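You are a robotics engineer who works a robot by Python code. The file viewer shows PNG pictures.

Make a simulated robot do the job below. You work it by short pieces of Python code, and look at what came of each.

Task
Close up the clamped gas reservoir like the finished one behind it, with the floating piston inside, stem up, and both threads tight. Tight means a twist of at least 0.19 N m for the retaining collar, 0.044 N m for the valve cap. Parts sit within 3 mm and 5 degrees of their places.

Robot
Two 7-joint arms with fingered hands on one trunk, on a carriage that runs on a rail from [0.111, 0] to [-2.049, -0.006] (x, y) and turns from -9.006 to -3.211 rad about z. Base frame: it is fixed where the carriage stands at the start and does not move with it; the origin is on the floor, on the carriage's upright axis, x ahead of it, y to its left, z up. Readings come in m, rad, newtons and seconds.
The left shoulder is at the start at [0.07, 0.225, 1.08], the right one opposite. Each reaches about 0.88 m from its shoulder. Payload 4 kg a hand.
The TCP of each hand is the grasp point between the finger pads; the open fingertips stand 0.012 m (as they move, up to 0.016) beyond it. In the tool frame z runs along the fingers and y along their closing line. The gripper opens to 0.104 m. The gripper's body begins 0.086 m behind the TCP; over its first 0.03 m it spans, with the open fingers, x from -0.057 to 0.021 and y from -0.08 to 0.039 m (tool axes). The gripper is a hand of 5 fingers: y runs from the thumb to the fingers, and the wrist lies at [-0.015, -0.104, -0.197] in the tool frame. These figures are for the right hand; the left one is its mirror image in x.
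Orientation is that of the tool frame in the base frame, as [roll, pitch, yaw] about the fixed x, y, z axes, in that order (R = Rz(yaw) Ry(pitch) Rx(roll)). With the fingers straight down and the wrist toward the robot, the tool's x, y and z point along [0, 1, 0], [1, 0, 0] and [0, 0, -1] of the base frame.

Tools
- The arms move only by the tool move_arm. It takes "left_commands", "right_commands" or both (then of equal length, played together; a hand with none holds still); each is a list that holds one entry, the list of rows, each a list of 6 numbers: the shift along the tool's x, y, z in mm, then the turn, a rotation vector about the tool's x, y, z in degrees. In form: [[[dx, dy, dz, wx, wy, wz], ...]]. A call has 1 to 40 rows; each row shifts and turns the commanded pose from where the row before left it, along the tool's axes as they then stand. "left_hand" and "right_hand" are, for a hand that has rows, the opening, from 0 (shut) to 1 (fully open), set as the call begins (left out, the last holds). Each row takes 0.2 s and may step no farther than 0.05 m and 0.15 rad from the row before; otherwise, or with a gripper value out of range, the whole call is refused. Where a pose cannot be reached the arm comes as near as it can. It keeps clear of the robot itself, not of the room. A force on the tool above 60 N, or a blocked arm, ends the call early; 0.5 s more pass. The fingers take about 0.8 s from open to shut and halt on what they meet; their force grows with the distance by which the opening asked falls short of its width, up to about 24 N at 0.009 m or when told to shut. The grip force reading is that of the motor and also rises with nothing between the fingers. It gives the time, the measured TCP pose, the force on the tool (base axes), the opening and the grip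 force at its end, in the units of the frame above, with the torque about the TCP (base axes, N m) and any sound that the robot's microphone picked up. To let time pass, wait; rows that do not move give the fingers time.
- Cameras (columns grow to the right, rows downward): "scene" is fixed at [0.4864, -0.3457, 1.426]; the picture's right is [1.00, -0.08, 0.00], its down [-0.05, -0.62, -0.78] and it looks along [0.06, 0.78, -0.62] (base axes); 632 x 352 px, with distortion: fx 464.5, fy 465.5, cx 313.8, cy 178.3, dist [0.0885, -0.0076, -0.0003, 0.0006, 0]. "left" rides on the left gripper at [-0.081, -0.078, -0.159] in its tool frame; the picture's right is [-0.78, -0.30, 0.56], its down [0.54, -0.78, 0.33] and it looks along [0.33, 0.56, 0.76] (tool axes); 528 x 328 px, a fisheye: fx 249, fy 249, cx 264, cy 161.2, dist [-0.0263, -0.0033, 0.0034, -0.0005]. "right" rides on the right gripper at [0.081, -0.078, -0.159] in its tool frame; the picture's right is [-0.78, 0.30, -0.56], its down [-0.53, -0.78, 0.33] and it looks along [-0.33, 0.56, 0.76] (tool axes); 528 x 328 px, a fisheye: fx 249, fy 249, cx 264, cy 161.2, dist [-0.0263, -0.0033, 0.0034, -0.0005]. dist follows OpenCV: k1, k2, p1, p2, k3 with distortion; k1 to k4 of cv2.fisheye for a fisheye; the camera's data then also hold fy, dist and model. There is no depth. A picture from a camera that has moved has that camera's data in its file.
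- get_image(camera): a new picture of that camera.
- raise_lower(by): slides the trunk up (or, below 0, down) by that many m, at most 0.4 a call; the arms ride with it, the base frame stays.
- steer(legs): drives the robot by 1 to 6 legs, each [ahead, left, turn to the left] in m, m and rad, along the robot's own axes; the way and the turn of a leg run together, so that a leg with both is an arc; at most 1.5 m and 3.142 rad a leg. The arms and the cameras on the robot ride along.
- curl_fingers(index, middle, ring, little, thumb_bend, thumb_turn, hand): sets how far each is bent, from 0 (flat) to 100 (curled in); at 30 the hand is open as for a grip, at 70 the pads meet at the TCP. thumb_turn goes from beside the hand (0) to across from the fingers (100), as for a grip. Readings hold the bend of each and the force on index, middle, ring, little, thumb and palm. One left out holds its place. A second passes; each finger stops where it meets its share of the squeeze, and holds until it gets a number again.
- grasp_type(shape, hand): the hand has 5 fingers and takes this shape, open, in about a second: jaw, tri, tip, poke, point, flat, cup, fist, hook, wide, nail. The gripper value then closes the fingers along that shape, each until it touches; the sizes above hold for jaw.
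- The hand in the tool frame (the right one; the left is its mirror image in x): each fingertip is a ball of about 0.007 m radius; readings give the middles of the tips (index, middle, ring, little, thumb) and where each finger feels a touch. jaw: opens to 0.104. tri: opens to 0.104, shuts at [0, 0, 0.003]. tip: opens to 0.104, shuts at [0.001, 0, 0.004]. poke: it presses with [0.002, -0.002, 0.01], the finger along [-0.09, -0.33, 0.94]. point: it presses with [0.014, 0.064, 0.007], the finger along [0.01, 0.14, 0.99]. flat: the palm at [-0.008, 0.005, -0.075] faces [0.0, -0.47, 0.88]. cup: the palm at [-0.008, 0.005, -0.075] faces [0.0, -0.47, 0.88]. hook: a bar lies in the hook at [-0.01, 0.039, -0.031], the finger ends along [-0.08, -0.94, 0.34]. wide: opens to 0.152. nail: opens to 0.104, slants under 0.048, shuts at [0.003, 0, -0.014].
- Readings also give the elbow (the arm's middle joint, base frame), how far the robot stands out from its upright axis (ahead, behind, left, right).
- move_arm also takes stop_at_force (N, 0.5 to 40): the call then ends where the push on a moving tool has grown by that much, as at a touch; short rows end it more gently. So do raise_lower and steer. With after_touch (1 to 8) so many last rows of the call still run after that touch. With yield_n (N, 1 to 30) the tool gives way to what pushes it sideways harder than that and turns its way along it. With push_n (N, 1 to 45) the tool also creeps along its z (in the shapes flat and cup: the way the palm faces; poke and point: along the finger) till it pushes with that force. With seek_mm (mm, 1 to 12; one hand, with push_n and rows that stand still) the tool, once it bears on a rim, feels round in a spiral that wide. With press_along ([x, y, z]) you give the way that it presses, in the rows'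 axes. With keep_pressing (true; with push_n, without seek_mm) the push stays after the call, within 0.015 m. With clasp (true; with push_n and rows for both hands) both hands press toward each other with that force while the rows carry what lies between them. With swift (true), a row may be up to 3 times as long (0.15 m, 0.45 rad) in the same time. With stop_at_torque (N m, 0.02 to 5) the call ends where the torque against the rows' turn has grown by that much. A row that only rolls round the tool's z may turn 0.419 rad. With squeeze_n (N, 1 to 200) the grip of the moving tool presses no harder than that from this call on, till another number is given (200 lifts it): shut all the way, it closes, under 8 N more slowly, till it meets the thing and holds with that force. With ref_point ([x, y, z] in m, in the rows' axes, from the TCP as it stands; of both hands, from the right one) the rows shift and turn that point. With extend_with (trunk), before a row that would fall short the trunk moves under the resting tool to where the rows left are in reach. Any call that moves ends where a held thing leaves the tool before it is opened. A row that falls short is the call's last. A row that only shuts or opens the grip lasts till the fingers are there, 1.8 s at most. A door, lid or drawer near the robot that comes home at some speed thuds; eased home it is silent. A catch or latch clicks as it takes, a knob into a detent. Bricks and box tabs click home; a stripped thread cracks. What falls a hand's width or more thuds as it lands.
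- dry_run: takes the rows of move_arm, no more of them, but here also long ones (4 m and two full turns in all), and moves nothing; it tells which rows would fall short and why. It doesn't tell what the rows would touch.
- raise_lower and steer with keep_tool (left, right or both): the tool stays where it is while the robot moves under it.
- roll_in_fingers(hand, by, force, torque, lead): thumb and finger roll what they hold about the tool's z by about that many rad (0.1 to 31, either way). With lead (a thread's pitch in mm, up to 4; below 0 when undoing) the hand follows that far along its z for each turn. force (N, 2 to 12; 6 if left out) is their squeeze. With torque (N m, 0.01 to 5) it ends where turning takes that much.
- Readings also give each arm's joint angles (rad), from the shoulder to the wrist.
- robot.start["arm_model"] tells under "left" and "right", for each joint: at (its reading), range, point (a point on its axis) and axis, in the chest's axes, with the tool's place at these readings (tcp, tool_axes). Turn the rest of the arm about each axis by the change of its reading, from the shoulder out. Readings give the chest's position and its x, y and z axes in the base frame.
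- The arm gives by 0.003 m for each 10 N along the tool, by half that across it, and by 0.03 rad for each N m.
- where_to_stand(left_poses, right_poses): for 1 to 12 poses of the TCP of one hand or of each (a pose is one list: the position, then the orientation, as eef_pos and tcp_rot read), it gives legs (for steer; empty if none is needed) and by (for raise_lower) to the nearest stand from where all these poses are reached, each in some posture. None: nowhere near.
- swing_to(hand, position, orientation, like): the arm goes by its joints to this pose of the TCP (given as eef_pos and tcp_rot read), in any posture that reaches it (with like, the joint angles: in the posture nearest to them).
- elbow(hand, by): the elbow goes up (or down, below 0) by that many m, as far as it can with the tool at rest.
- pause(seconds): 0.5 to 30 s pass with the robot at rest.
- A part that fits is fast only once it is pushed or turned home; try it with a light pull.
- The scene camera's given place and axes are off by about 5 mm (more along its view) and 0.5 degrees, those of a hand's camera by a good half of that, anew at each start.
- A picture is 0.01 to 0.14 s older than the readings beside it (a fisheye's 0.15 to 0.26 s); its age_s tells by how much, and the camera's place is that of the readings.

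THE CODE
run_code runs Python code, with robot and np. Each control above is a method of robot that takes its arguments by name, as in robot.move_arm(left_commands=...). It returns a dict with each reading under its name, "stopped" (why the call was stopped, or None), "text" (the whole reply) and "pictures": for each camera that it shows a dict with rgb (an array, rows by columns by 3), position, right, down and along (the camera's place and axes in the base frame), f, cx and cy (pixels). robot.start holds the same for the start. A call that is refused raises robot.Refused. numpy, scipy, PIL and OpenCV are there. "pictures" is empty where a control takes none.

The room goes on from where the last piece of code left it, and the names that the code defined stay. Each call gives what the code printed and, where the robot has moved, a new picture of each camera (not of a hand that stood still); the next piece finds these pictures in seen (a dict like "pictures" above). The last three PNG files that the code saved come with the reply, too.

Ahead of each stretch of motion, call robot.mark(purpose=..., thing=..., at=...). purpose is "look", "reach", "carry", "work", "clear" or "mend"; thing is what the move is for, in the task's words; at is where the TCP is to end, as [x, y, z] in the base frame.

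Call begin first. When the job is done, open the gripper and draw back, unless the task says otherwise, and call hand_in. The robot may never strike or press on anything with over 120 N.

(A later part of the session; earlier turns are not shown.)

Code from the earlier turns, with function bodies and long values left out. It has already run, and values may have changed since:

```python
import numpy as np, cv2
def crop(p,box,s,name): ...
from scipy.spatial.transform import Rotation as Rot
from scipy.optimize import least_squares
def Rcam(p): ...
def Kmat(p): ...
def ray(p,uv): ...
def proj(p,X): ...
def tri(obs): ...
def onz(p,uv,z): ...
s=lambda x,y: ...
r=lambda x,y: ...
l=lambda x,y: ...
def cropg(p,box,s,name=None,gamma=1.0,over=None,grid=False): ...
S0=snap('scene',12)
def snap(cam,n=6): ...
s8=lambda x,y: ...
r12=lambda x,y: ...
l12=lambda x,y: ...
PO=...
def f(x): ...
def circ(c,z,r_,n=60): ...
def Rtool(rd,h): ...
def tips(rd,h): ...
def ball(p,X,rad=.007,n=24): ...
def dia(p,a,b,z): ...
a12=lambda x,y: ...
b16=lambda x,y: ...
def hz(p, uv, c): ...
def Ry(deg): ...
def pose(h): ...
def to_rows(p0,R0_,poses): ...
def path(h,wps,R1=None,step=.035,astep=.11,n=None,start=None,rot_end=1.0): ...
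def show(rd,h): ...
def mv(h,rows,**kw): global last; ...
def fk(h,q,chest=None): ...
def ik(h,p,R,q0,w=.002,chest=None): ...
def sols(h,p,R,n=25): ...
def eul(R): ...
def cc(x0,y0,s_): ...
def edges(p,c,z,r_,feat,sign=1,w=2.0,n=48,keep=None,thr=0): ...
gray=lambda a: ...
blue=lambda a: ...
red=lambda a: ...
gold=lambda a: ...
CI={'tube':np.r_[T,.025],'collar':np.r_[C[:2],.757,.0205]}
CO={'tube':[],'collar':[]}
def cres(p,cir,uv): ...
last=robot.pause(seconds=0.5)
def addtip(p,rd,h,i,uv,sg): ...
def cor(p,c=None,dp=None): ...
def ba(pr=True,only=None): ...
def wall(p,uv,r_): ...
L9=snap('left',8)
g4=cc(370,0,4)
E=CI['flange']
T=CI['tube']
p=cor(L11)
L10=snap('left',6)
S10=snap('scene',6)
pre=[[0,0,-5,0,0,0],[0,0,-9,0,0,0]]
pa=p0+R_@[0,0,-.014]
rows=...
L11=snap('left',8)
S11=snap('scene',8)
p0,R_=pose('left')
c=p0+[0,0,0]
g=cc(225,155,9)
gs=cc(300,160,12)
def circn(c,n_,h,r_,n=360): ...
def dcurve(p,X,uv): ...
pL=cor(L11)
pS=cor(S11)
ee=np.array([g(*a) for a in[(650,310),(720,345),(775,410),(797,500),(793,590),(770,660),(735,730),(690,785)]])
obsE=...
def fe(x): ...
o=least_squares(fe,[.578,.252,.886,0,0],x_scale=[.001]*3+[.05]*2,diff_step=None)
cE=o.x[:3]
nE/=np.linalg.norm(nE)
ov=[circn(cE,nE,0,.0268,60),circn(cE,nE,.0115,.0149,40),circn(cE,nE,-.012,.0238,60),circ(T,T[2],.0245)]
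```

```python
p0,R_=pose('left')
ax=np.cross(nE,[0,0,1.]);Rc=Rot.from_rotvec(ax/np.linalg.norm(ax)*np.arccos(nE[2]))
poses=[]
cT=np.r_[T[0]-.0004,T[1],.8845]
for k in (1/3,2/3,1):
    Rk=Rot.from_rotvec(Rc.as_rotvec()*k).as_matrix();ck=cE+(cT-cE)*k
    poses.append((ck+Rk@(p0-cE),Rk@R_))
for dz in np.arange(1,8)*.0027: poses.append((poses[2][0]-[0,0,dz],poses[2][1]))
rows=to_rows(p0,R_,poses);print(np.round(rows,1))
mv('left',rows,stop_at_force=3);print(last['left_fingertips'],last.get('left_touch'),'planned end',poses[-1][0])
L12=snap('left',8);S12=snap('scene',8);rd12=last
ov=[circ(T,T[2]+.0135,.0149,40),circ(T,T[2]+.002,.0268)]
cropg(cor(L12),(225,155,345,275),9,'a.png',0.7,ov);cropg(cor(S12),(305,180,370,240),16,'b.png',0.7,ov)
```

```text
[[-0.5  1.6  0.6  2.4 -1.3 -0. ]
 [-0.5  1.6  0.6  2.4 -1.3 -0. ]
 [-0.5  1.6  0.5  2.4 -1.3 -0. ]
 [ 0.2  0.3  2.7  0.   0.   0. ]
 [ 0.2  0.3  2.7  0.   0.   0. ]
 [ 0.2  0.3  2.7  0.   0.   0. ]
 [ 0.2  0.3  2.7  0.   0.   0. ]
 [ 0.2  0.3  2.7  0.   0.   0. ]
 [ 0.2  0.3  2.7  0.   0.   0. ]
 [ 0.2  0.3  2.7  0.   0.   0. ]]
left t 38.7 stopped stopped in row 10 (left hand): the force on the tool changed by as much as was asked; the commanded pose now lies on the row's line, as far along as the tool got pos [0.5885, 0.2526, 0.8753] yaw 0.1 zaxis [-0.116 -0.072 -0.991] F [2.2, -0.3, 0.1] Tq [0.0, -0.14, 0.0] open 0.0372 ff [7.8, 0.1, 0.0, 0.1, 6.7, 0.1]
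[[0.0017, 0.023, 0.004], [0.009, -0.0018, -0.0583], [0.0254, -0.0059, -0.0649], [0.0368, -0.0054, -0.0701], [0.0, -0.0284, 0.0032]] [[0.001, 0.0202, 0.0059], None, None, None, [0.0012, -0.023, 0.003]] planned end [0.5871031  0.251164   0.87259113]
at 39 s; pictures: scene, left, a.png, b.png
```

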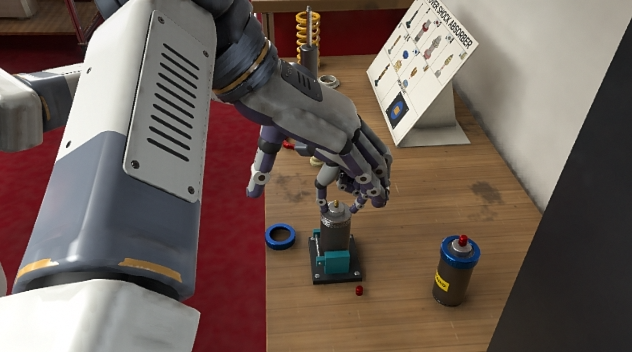

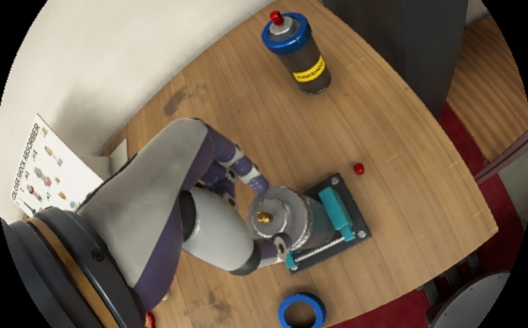

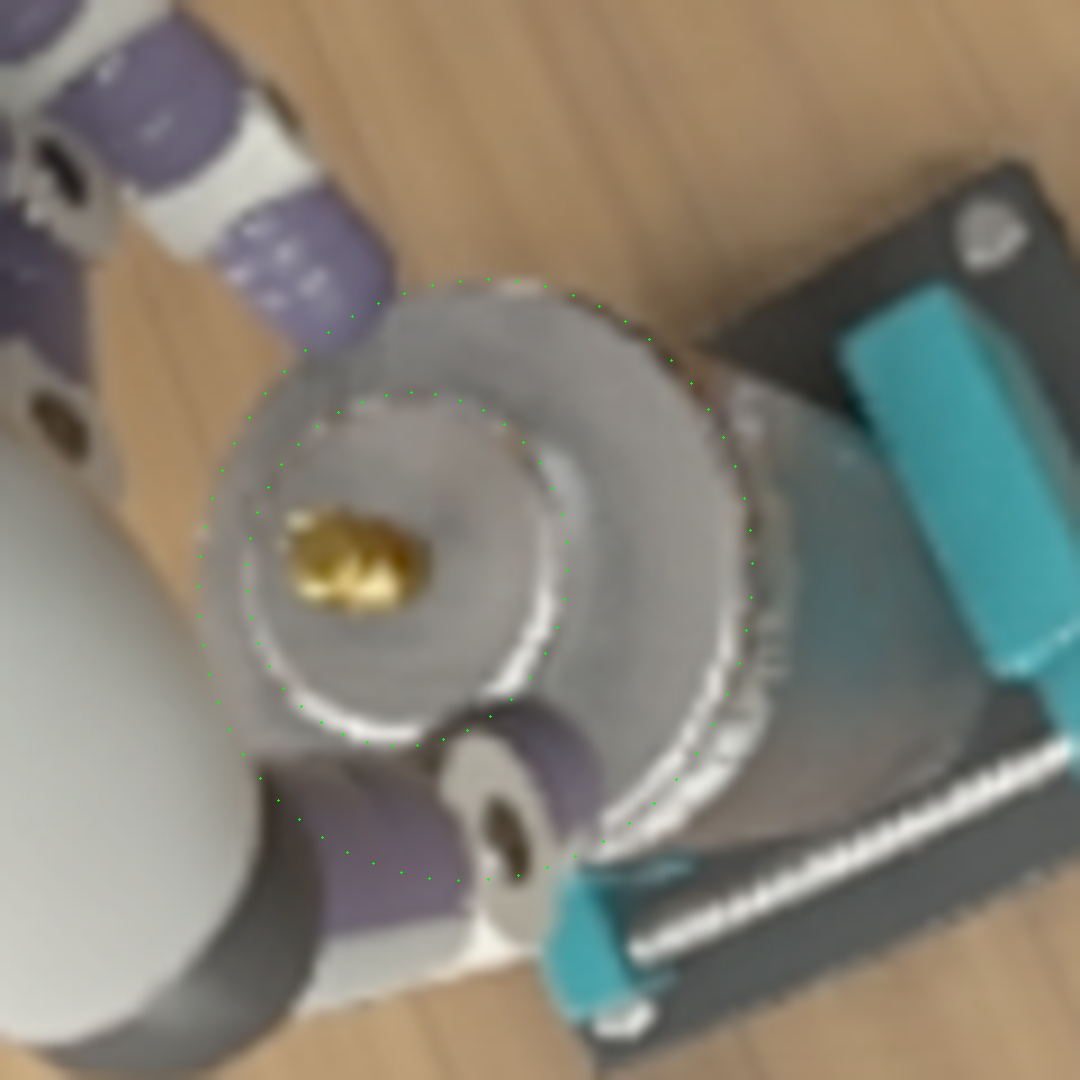

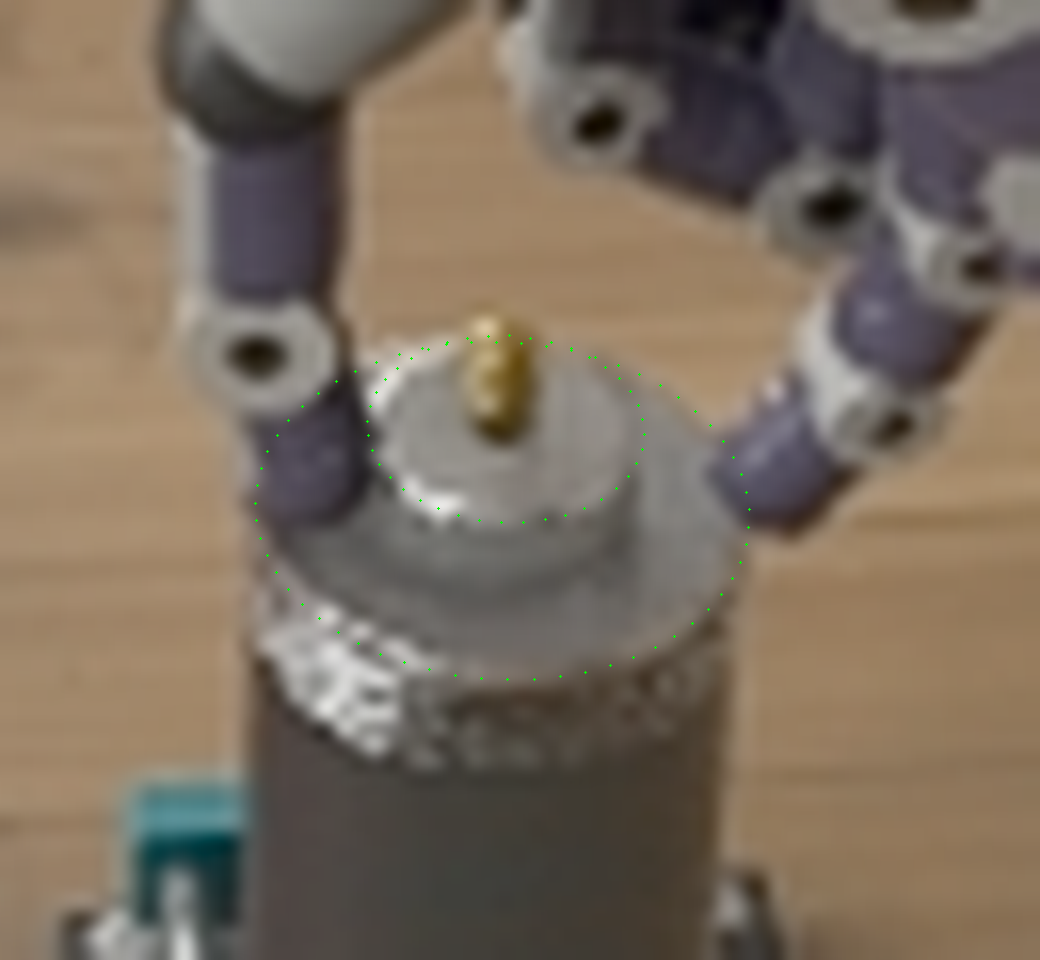

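```python
C=CI['collar'];p0,R_=pose('left')
up=[[0]*6]+to_rows(p0,R_,[(p0+[0,0,.012],R_),(p0+[0,0,.03],R_)])
go=path('left',[(0.56,0.272,.915),(0.495,0.31,.88),(C[0],C[1],.815)],Ry(30),step=.03,start=(p0+[0,0,.03],R_))
a=path('left',[(C[0],C[1],.754)],Ry(30),start=(np.r_[C[:2],.815],Ry(30)))
for y0 in (60,80):
    b=path('left',[(0.49,0.312,.86),(0.53,0.285,.915),(T[0],T[1],.915),(T[0],T[1],.875)],Ry(y0),start=(np.r_[C[:2],.754],Ry(30)),n=10)
    c_=[[0,0,0,0,0,20]]*12
    print(y0,len(up+go+a+b+c_),robot.dry_run(left_commands=[up+go+a+b+c_])['text'].split('\n')[0])
q=np.array(last['left_joint angles'])
print(ik('left',np.r_[C[:2],.754],Ry(30),q))
for yaw in (90,60,30,0,-30,-60,-90,-120,-150):
    q,e=ik('left',np.r_[T[:2],.872],Ry(yaw),q);print(yaw,q.round(2),round(e,4),fk('left',q)[2][3].round(2))
```

```text
60 36 every row is in reach
80 36 every row is in reach
(array([ 0.92561655,  1.17101666, -1.27911555,  2.16943682,  0.54584339,
       -1.43956564,  1.59099131]), np.float64(8.153323968566085e-06))
90 [ 1.62  0.58 -1.68  1.53  1.22 -2.01  2.44] 0.0 [0.36 0.39 1.09]
60 [ 1.67  0.72 -1.74  1.76  1.06 -1.78  2.06] 0.0 [0.34 0.43 1.1 ]
30 [ 1.69  0.88 -1.76  1.91  0.96 -1.46  1.62] 0.0 [0.3  0.47 1.11]
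0 [ 1.69  1.02 -1.76  1.92  1.04 -1.1   1.06] 0.0 [0.26 0.5  1.1 ]
-30 [ 1.63  1.08 -1.69  1.81  1.43 -0.87  0.27] 0.0 [0.25 0.51 1.09]
-60 [ 1.51  1.03 -1.52  1.6   1.87 -1.01 -0.58] 0.0 [0.26 0.5  1.07]
-90 [ 1.46  0.88 -1.43  1.33  2.08 -1.34 -1.19] 0.0 [0.3  0.47 1.06]
-120 [ 1.48  0.7  -1.43  1.07  2.11 -1.7  -1.68] 0.0 [0.34 0.43 1.06]
-150 [ 1.52  0.53 -1.49  0.88  2.03 -1.98 -2.16] 0.0 [0.37 0.38 1.07]
at 39 s; pictures: scene
```

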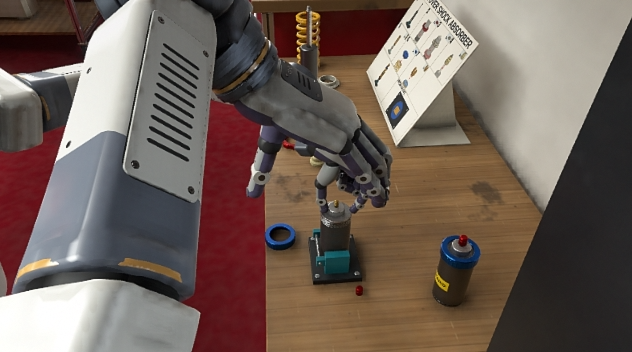

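```python
robot.mark(purpose='clear',thing='end cap with the valve',at=[0.588,0.253,0.905])
mv('left',[[0]*6]+up,left_hand=0.62)
robot.mark(purpose='reach',thing='retaining collar',at=[float(C[0]),float(C[1]),0.754])
mv('left',path('left',[(0.56,0.272,.915),(0.495,0.31,.875),(C[0],C[1],.80)],Ry(30),step=.03))
last=robot.grasp_type(shape='tri',hand='left');show(last,'left');print(last['left_fingertips'])
L13=snap('left',8);S13=snap('scene',8);R13=snap('right',8);rd13=last
ov=[circ(C,C[2],C[3]),circ(C,C[2],.0303),circ(C,C[2]-.016,.0303)]
cropg(cor(L13),(235,150,355,290),8,'a.png',0.7,ov)
ov=[circ(T,T[2]+.0135,.0149,40),circ(T,T[2]+.002,.0268)]
cropg(cor(S13),(305,180,370,240),16,'b.png',0.7,ov)
cropg(cor(L13),(300,40,460,180),7,'c.png',0.7,ov)
```

```text
left t 40.8 stopped None pos [0.5883, 0.2523, 0.9042] yaw 0.2 zaxis [-0.118 -0.072 -0.99 ] F [0.6, -0.5, 0.6] Tq [-0.05, 0.03, 0.03] open 0.0648 ff [0.1, 0.0, 0.1, 0.0, 0.0, 0.0]
left t 43.0 stopped None pos [0.4804, 0.3141, 0.8] yaw 29.9 zaxis [-0.004 -0.    -1.   ] F [0.0, -0.2, 1.3] Tq [-0.02, 0.02, 0.04] open 0.0648 ff [0.0, 0.0, 0.1, 0.0, 0.0, 0.0]
left t 43.9 stopped None pos [0.4805, 0.314, 0.8002] yaw 29.6 zaxis [-0.006  0.001 -1.   ] F [-0.3, 0.0, 0.0] Tq [0.03, 0.01, -0.02] open 0.1006 ff [0.0, 0.0, 0.1, 0.1, 0.0, 0.0]
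[[-0.0078, 0.0584, 0.0036], [0.0087, 0.0526, 0.0036], [0.0254, -0.0069, -0.0557], [0.0362, -0.0084, -0.0621], [0.0004, -0.0603, 0.0022]]
at 44 s; pictures: scene, left, a.png, b.png, c.png
```

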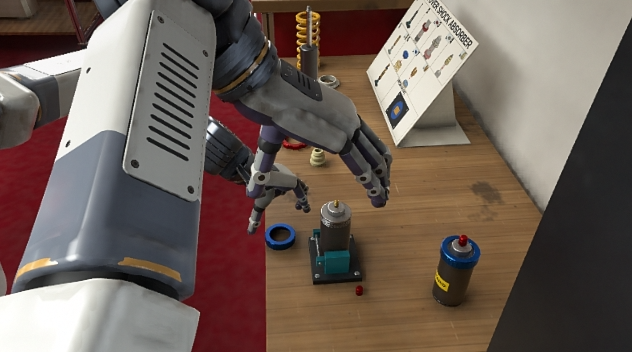

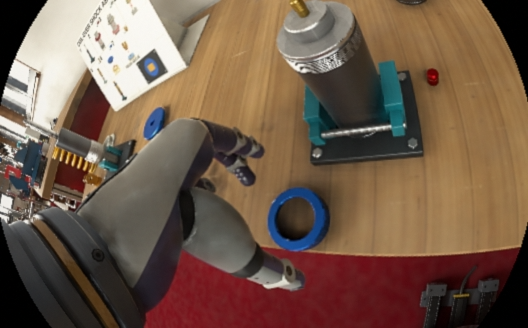

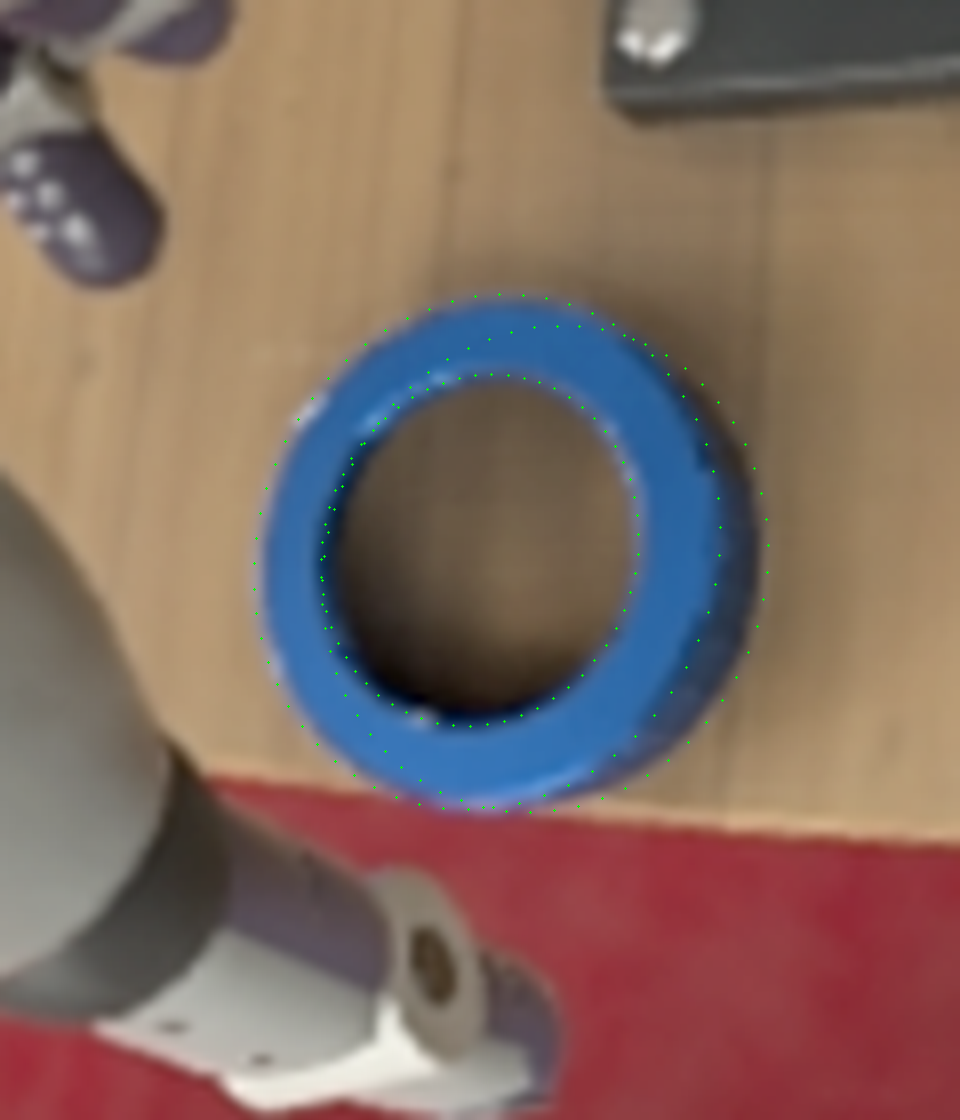

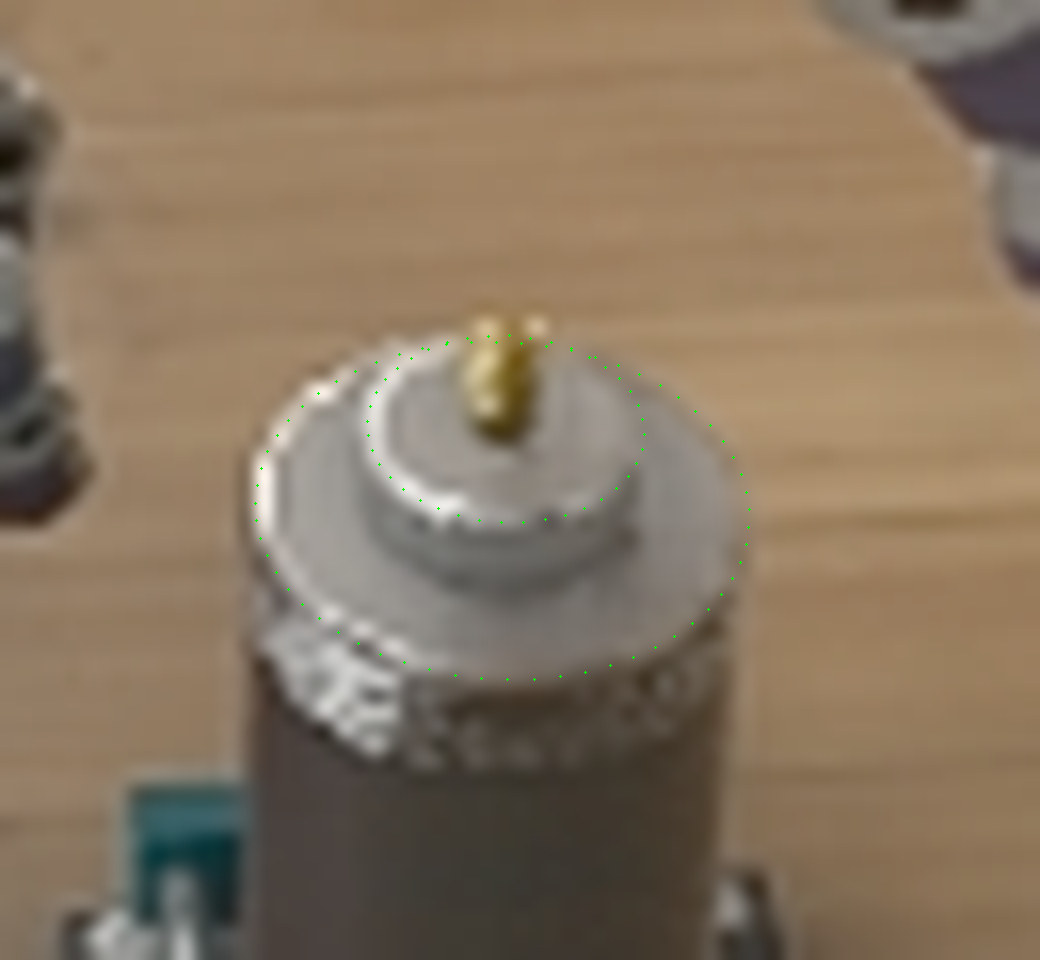

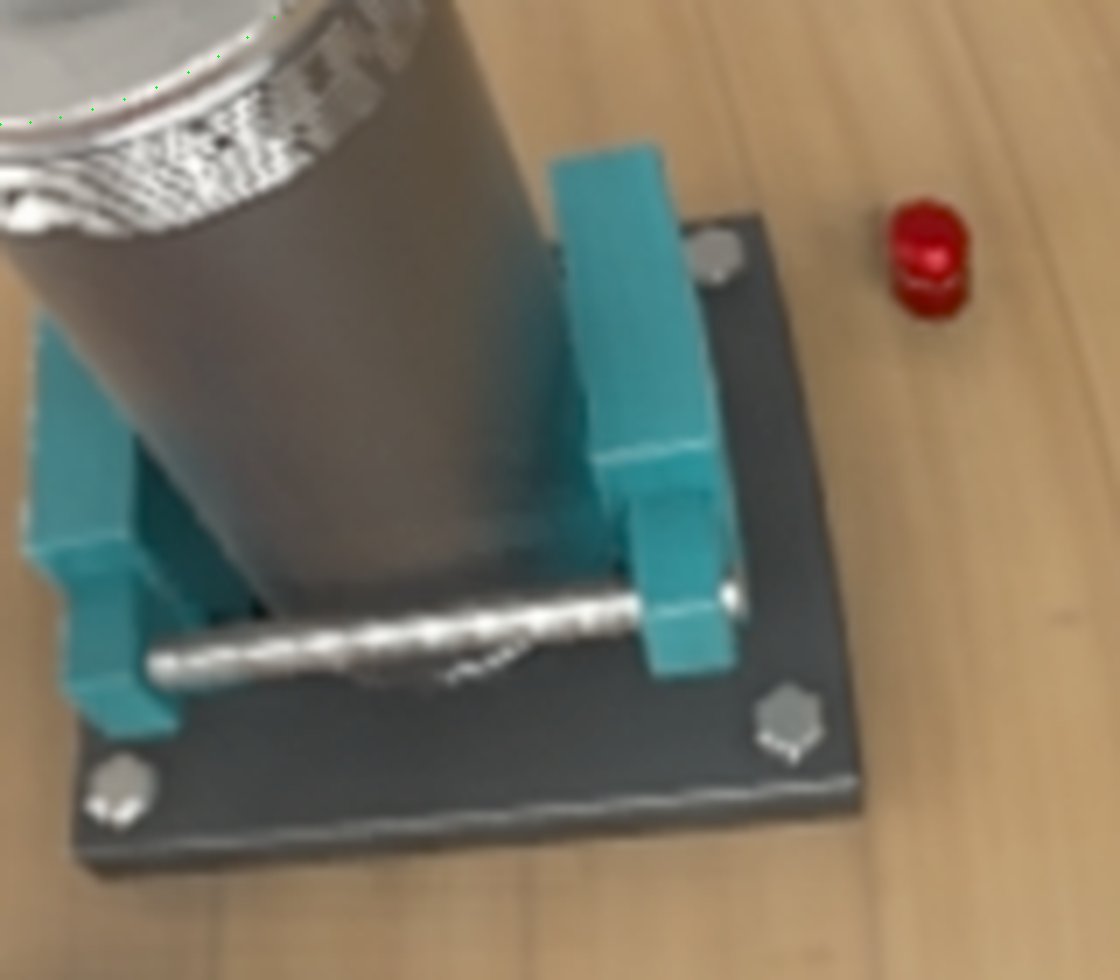

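```python
g7=cc(300,40,7)
PO['bA'].append((L13,g7(789,718)));PO['bC'].append((L13,g7(122,786)));PO['cap'].append((L13,g7(930,258)))
CO['collar'].append((L13,edges(L13,C,*C[2:],lambda a:a[...,2]-.5*a[...,0],1,2,thr=8)))
PO['pc']=[(L13,g7(861,809)),(S0,s8(467,834))];PO['pc2']=[(L13,g7(100,880)),(L9,g4(237,812))]
ba(only=['tube','collar','cap','pc','pc2','fin','fcap'])
C=CI['collar'];T=CI['tube']
tg=np.r_[C[:2],C[2]-.0017]-Ry(30)@[.0003,-.001,0]
mv('left',path('left',[tg],Ry(30),step=.012),stop_at_force=3,left_hand=0.74)
print(last['left_fingertips'])
if last['stopped'] is None and max(last['left_finger forces'])<.5:
    mv('left',[[0]*6]*2,left_hand=0.0,squeeze_n=12)
print(last['left_fingertips'],last.get('left_touch'))
L14=snap('left',6);S14=snap('scene',6);rd14=last
ov=[circ(C,C[2],C[3]),circ(C,C[2],.0303),circ(C,C[2]-.014,.0303)]
cropg(cor(L14),(215,150,335,280),8,'a.png',0.7,ov)
cropg(cor(S14),(245,200,315,260),14,'b.png',0.7,ov)
```

```text
scene [ 1.8 -1.3 11.6] [-0.38  0.64  0.26]
left [-1.6 -3.   1.3] [-0.06 -0.08  0.07]
right [ 2.4  1.9 -0.6] [-0.2   0.23  0.01]
cap [0.6168 0.1731 0.7497] [0.7 0.9 1.4] maxres 0.43
fcap [0.7721 0.1567 0.8842] [1.  1.  1.6] maxres 0.5
pc [0.538  0.1976 0.744 ] [0.9 1.  1.7] maxres 0.1
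pc2 [0.5374 0.3054 0.7441] [0.8 0.9 1.7] maxres 0.14
tube [0.5824 0.2518 0.8659 0.025 ] [0.7 0.8 1.3 0.2] rms [0.41, 0.46, 0.6, 0.34, 0.23]
collar [0.4821 0.3155 0.7573 0.0206] [0.8 0.9 1.4 0.1] rms [0.16, 0.22, 0.29, 0.15, 0.23, 0.28]
fin [0.7719 0.1569 0.8599 0.0212] [0.9 1.  1.6 0.2] rms [0.28, 0.35, 0.17]
left t 46.1 stopped None pos [0.485, 0.3171, 0.7558] yaw 30.0 zaxis [ 0.003  0.    -1.   ] F [0.8, 0.1, -0.6] Tq [-0.01, 0.0, -0.01] open 0.077 ff [0.1, 0.0, 0.0, 0.0, 0.0, 0.0]
[[-0.0087, 0.0466, 0.0036], [0.0084, 0.0464, 0.0048], [0.0256, -0.0064, -0.0557], [0.0362, -0.0084, -0.0621], [0.0003, -0.0466, 0.003]]
left t 48.3 stopped None pos [0.485, 0.3172, 0.756] yaw 30.1 zaxis [ 0.003  0.    -1.   ] F [0.4, 0.0, -0.7] Tq [0.01, 0.02, 0.0] open 0.0521 ff [5.8, 6.1, 0.0, 0.0, 11.7, 0.0]
[[-0.0085, 0.0305, 0.0045], [0.0085, 0.0321, 0.004], [0.0252, -0.0068, -0.0634], [0.0361, -0.0085, -0.0681], [-0.0003, -0.0368, 0.0029]] [[-0.007, 0.0272, 0.0041], [0.008, 0.028, 0.0026], None, None, [0.0, -0.0308, 0.0029]]
at 48 s; pictures: scene, left, a.png, b.png
```

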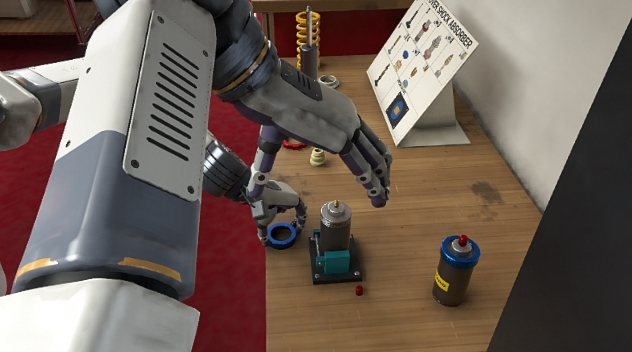

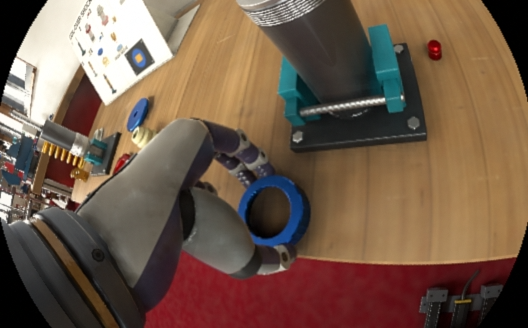

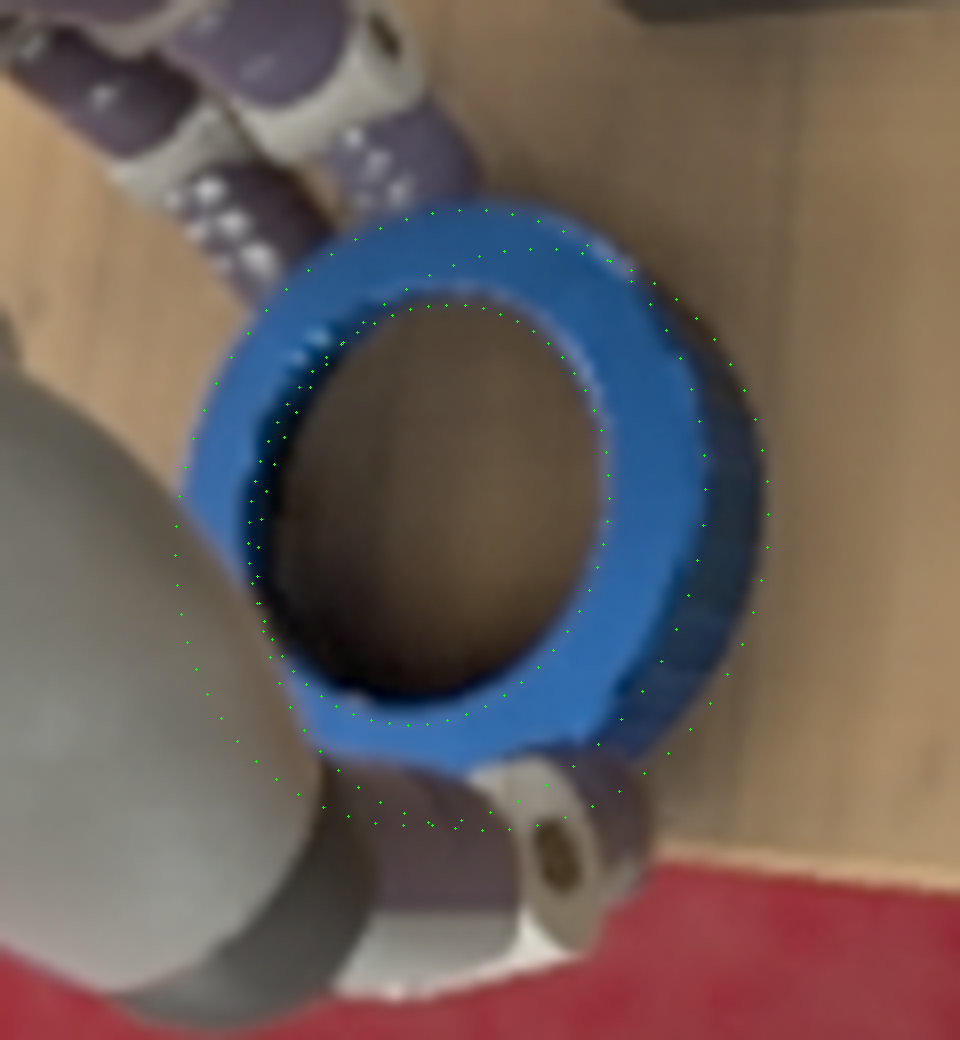

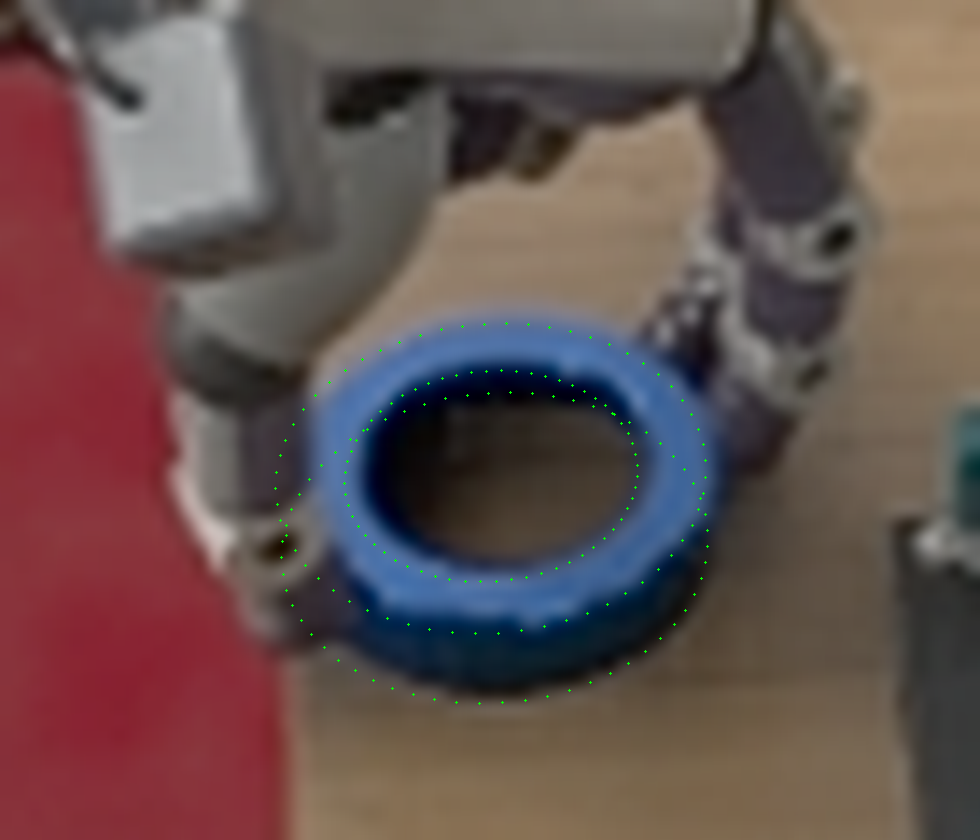

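```python
robot.mark(purpose='carry',thing='retaining collar',at=[float(T[0]),float(T[1]),0.876])
off=np.array([0,-.001,0]);Y0=70
tg=np.r_[T[:2],.891]-Ry(Y0)@off
p0,R_=pose('left')
pre=[[0,0,-6,0,0,0],[0,0,-12,0,0,0]];pa=p0+R_@[0,0,-.018]
rows=pre+path('left',[(0.487,0.315,.84),(0.505,0.303,.90),(0.55,0.273,.925),(tg[0]-.002,tg[1]+.001,.918),tg],Ry(Y0),step=.026,start=(pa,R_),rot_end=.9)
print(robot.dry_run(left_commands=[rows])['text'].split('\n')[0])
mv('left',rows+[[0]*6]);print(last['left_fingertips'],last.get('left_touch'),last['left_joint angles'],tg)
L15=snap('left',8);S15=snap('scene',8);rd15=last
p0,R_=pose('left');c=p0+R_@off
ov=[circ(c,p0[2]+.0013,.0206),circ(c,p0[2]+.0013,.0303),circ(c,p0[2]-.0127,.0303),circ(T,T[2]+.0135,.0149,40)]
cropg(cor(L15),(215,150,345,280),8,'a.png',0.7,ov)
cropg(cor(S15),(300,170,380,245),12,'b.png',0.7,ov)
```

```text
every row is in reach
left t 51.8 stopped None pos [0.5819, 0.252, 0.8929] yaw 69.9 zaxis [-0.001 -0.001 -1.   ] F [-0.6, 0.3, -0.2] Tq [-0.01, 0.0, -0.01] open 0.0519 ff [5.5, 6.3, 0.0, 0.1, 11.4, 0.1]
[[-0.0085, 0.0305, 0.0045], [0.0085, 0.0321, 0.004], [0.0247, -0.005, -0.0657], [0.0367, -0.0051, -0.0716], [-0.0003, -0.0368, 0.0029]] [[-0.0066, 0.0269, 0.0048], [0.0084, 0.0278, 0.0037], None, None, [0.0006, -0.0309, 0.004]] [1.698, 0.667, -1.721, 1.693, 1.143, -1.88, 2.173] [0.58278894 0.25274018 0.891     ]
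at 52 s; pictures: scene, left, a.png, b.png
```

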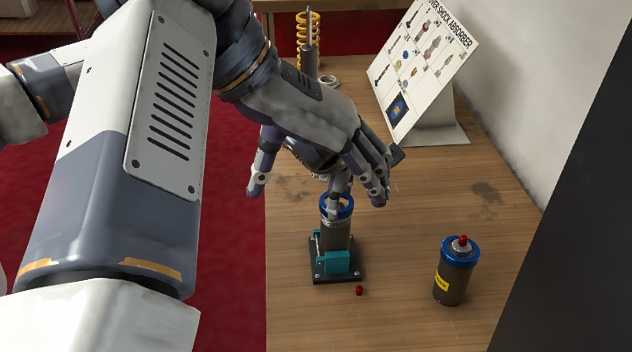

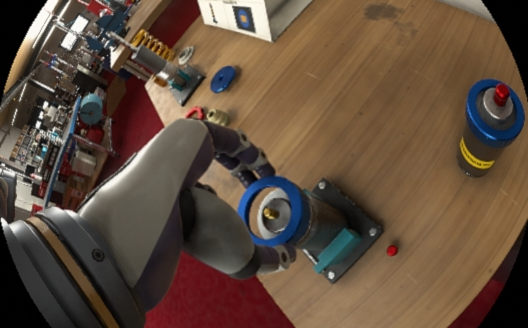

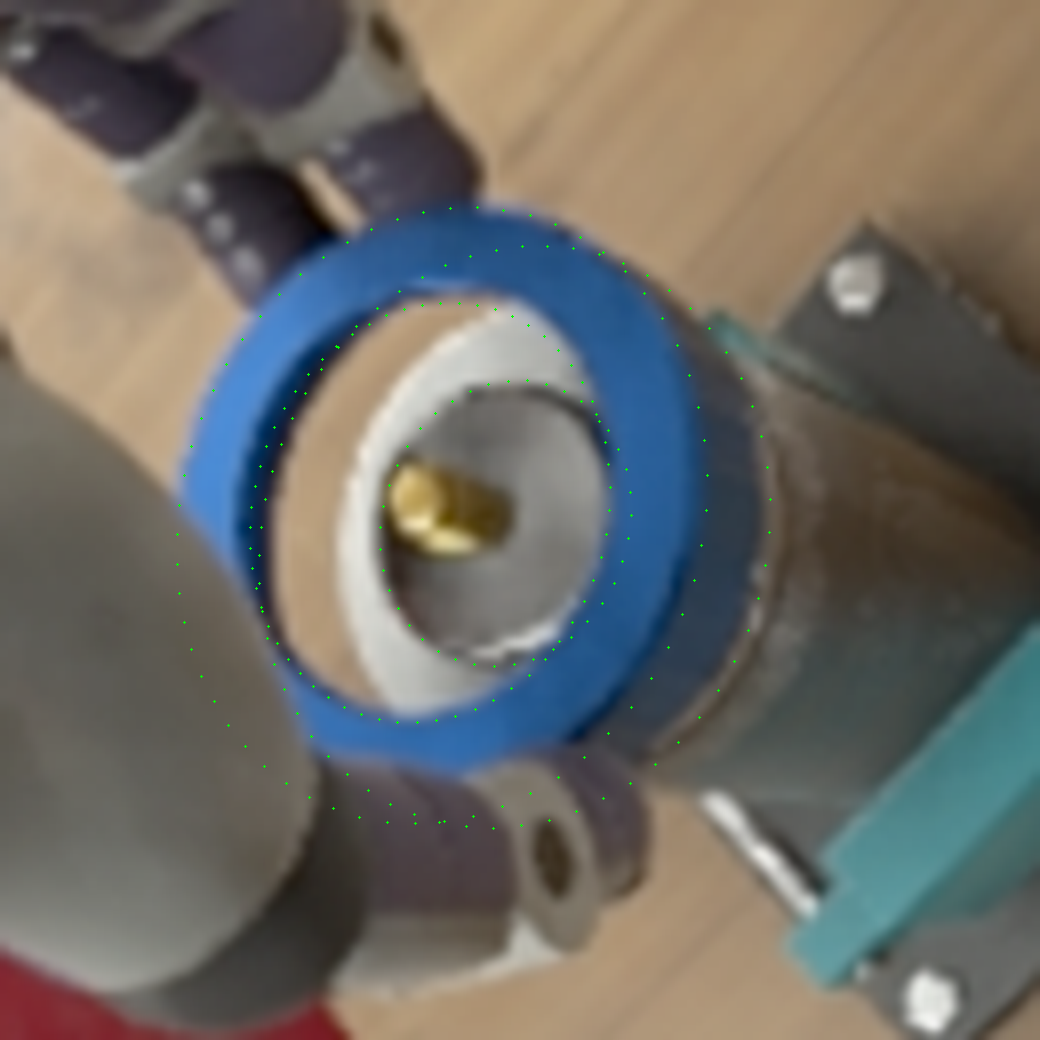

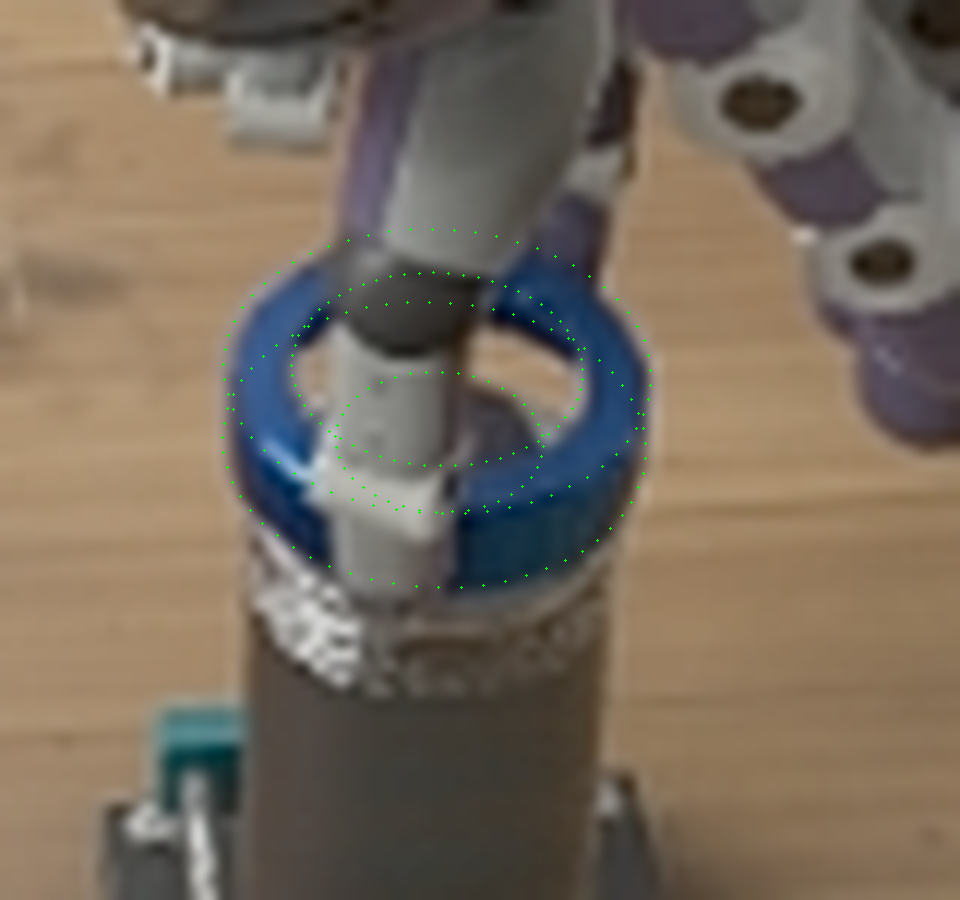

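```python
def fitc(p,uv,z,r_,c0,free_r=False):
    if free_r: o=least_squares(lambda c:cres(p,np.r_[c[:2],z,c[2]],uv),np.r_[c0[:2],r_],x_scale=.001)
    else: o=least_squares(lambda c:cres(p,np.r_[c,z,r_],uv),c0[:2],x_scale=.001)
    return o.x,float(np.sqrt((o.fun**2).mean()))
g=cc(215,150,8);p=cor(L15)
eb=np.array([g(*a) for a in[(400,465),(450,410),(520,385),(580,400),(382,530),(398,605),(440,650),(490,660),(550,640)]])
cb=fitc(p,eb,T[2]+.0135,.0149,T);print('boss',cb)
ei=edges(L15,c,p0[2]+.0013,.0206,lambda a:a[...,2]-.5*a[...,0],1,2,thr=8,keep=lambda X,uv:uv[0]<262 and uv[1]<222)
eo=edges(L15,c,p0[2]+.0013,.030,blue,-1,2,thr=8,keep=lambda X,uv:uv[1]<205 and uv[0]<285)
ei2=np.array([g(*a) for a in[(500,294),(560,328),(595,385),(610,470),(603,560),(565,640),(500,696),(420,716),(350,700),(240,520),(255,430),(300,352),(370,303)]])
ci_=fitc(p,ei2,p0[2]+.0013,.0208,c,True);print('collar inner',ci_,'pred',c)
print('valve',onz(p,g(418,495),T[2]+.0256))
```

```text
boss (array([0.58263479, 0.251773  ]), 0.5939279855049834)
collar inner (array([0.58212257, 0.25223836, 0.02148013]), 0.4647593531547558) pred [0.58155561 0.25106118 0.89290159]
valve [0.5814877  0.2539596  0.89148206]
at 52 s; pictures: none, as the robot has not moved
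```

```python
p0,R_=pose('left')
poses=[(p0+[.0003,-.0003,-.004*k],R_) for k in(1,2)]+[(p0+[.0003,-.0003,-.008-.002*k],R_) for k in range(1,9)]
mv('left',to_rows(p0,R_,poses),stop_at_force=4);print(last['left_fingertips'],last.get('left_touch'))
print([l_ for l_ in last['text'].split('\n') if 'allow' in l_ or 'sound' in l_])
L16=snap('left',8);S16=snap('scene',8);rd16=last
p0,R_=pose('left')
ov=[circ(T,p0[2]+.0013,.0212),circ(T,p0[2]+.0013,.030),circ(T,p0[2]-.0127,.030),circ(T,T[2]+.0135,.0149,40)]
cropg(cor(L16),(215,150,345,280),8,'a.png',0.7,ov)
cropg(cor(S16),(300,170,380,245),12,'b.png',0.7,ov)
```

```text
left t 53.9 stopped stopped in row 8 (left hand): the force on the tool changed by as much as was asked; the commanded pose now lies on the row's line, as far along as the tool got pos [0.5821, 0.2526, 0.8762] yaw 69.9 zaxis [-0.001 -0.001 -1.   ] F [0.8, 0.3, 0.3] Tq [0.0, -0.03, 0.0] open 0.0519 ff [5.9, 6.3, 0.1, 0.0, 11.3, 0.1]
[[-0.0085, 0.0305, 0.0045], [0.0085, 0.0321, 0.004], [0.0258, -0.0042, -0.066], [0.0367, -0.0051, -0.0716], [-0.0016, -0.0354, 0.0033]] [[-0.0068, 0.027, 0.0035], [0.0079, 0.0275, 0.0031], None, None, [0.0003, -0.0314, 0.0024]]
["left joints allow a turn about the tool's z of: [4.712, -1.396]"]
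at 54 s; pictures: scene, left, a.png, b.png
```

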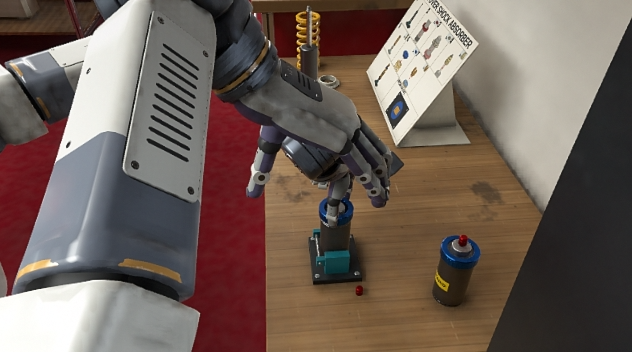

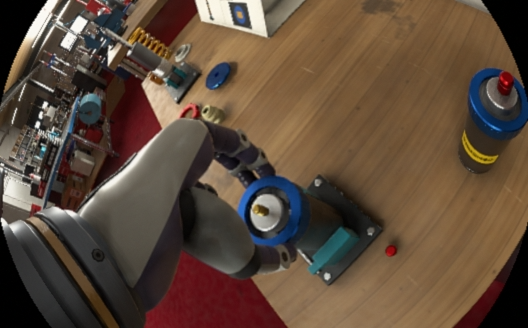

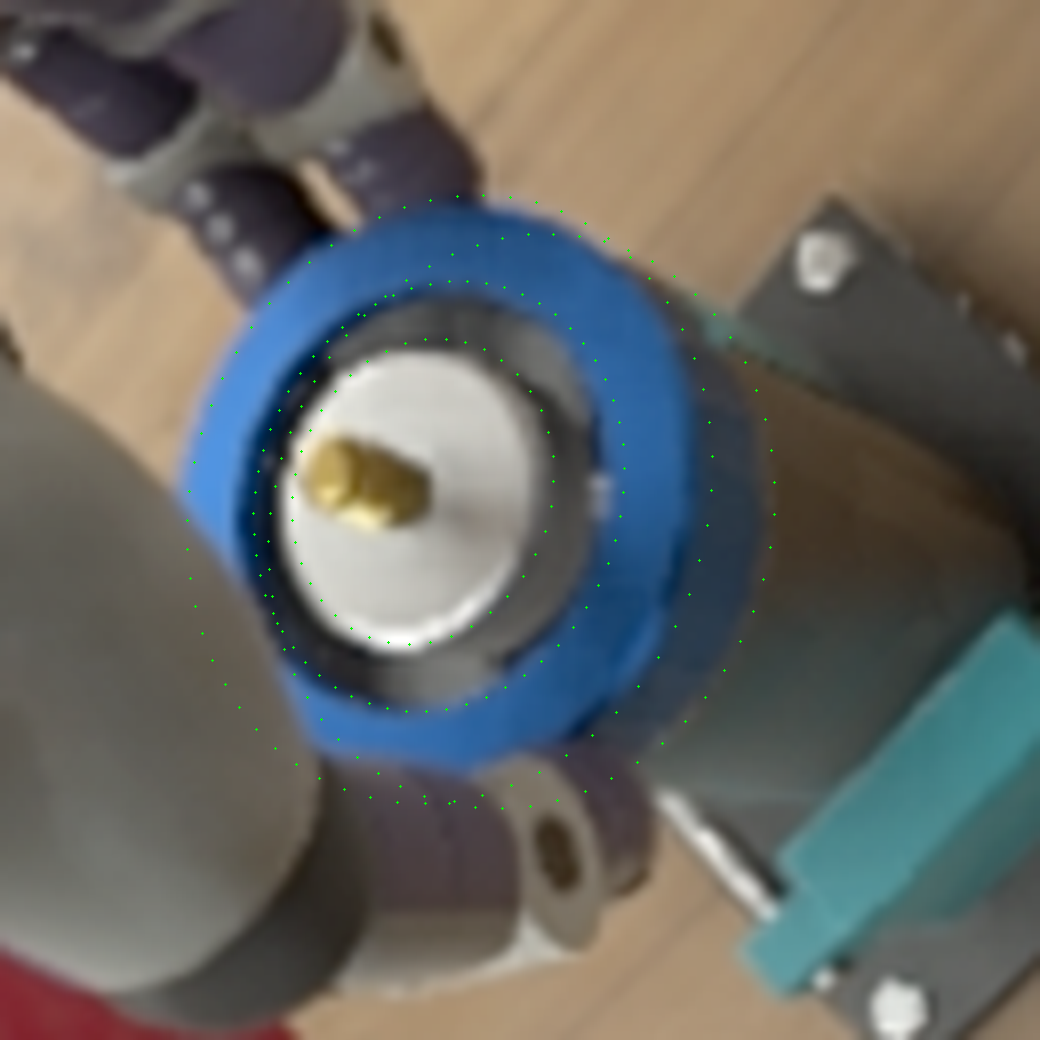

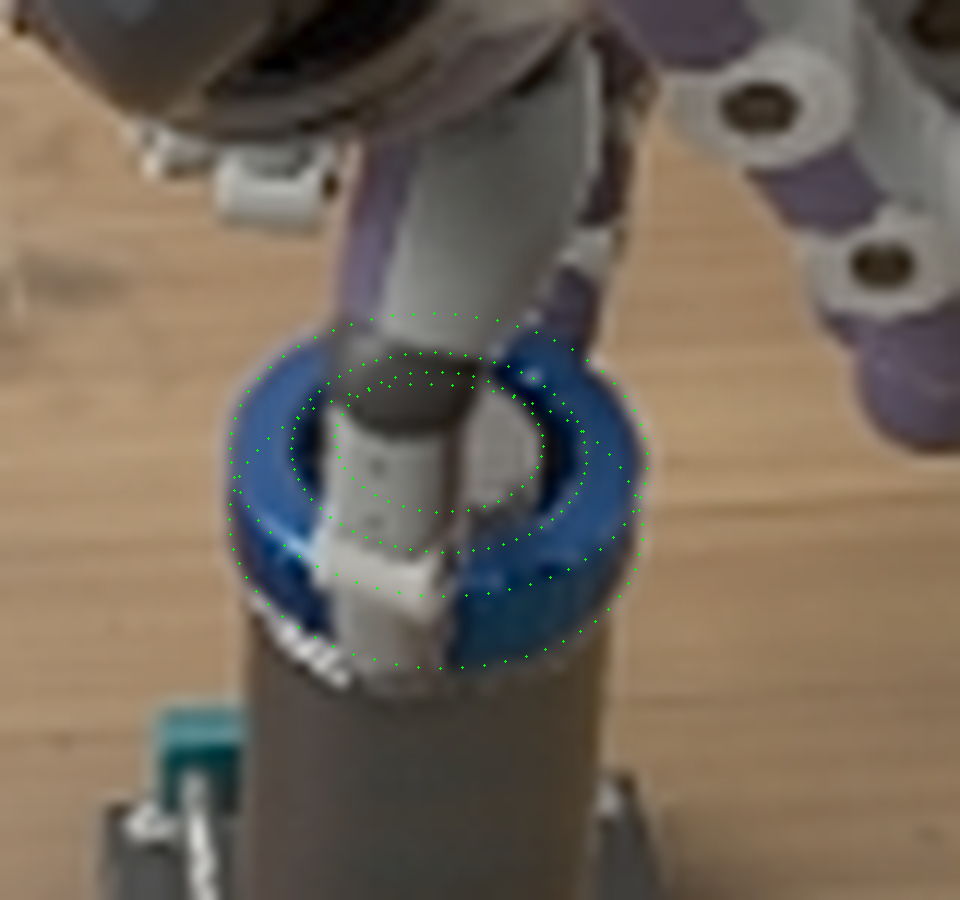

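```python
robot.mark(purpose='work',thing='retaining collar',at=[float(T[0]),float(T[1]),0.873])
rows=[[0,0,0,0,0,a] for a in [4,8]+[12]*15+[8,5]]
mv('left',rows,push_n=4,stop_at_torque=0.22,ref_point=[0,-.001,0]);print(last['left_fingertips'],last.get('left_touch'),last['left_joint angles'])
print([l_ for l_ in last['text'].split('\n') if not l_.startswith(('left_','right_'))])
L17=snap('left',8);S17=snap('scene',8);rd17=last
p0,R_=pose('left')
ov=[circ(T,p0[2]+.0013,.0212),circ(T,p0[2]+.0013,.030),circ(T,p0[2]-.0127,.030),circ(T,T[2]+.0135,.0149,40)]
cropg(cor(L17),(215,150,345,280),8,'a.png',0.7,ov)
cropg(cor(S17),(300,170,380,245),12,'b.png',0.7,ov)
```

```text
left t 58.1 stopped None pos [0.5794, 0.2524, 0.8753] yaw -134.6 zaxis [-0.    -0.006 -1.   ] F [-5.3, 1.1, 2.9] Tq [0.0, 0.07, 0.07] open 0.0513 ff [7.5, 7.0, 0.0, 0.0, 11.2, 0.0]
[[-0.0085, 0.0305, 0.0045], [0.0074, 0.0322, 0.0039], [0.0254, -0.0036, -0.0656], [0.0367, -0.0051, -0.0716], [-0.0002, -0.036, 0.0025]] [[-0.0075, 0.0282, 0.0042], [0.0066, 0.0285, 0.0033], None, None, [0.0, -0.0312, 0.0036]] [1.508, 0.623, -1.464, 0.977, 2.103, -1.848, -1.904]
['clock: 58.1', "left joints allow a turn about the tool's z of: [1.047, -4.712]", 'trunk travel left (down, up): [-0.575, 0.365]', 'robot x, y, heading: [-0.0021, -0.0008, 0.0]', 'stands out: [0.722, 2.269, 0.473, 0.359]', 'chest position: [-0.0003, 0.0004, 1.0795]', 'chest axes: [[1.0, 0.0, 0.0009], [0.0, 1.0, 0.0003], [-0.0009, -0.0003, 1.0]]']
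at 58 s; pictures: scene, left, a.png, b.png
```

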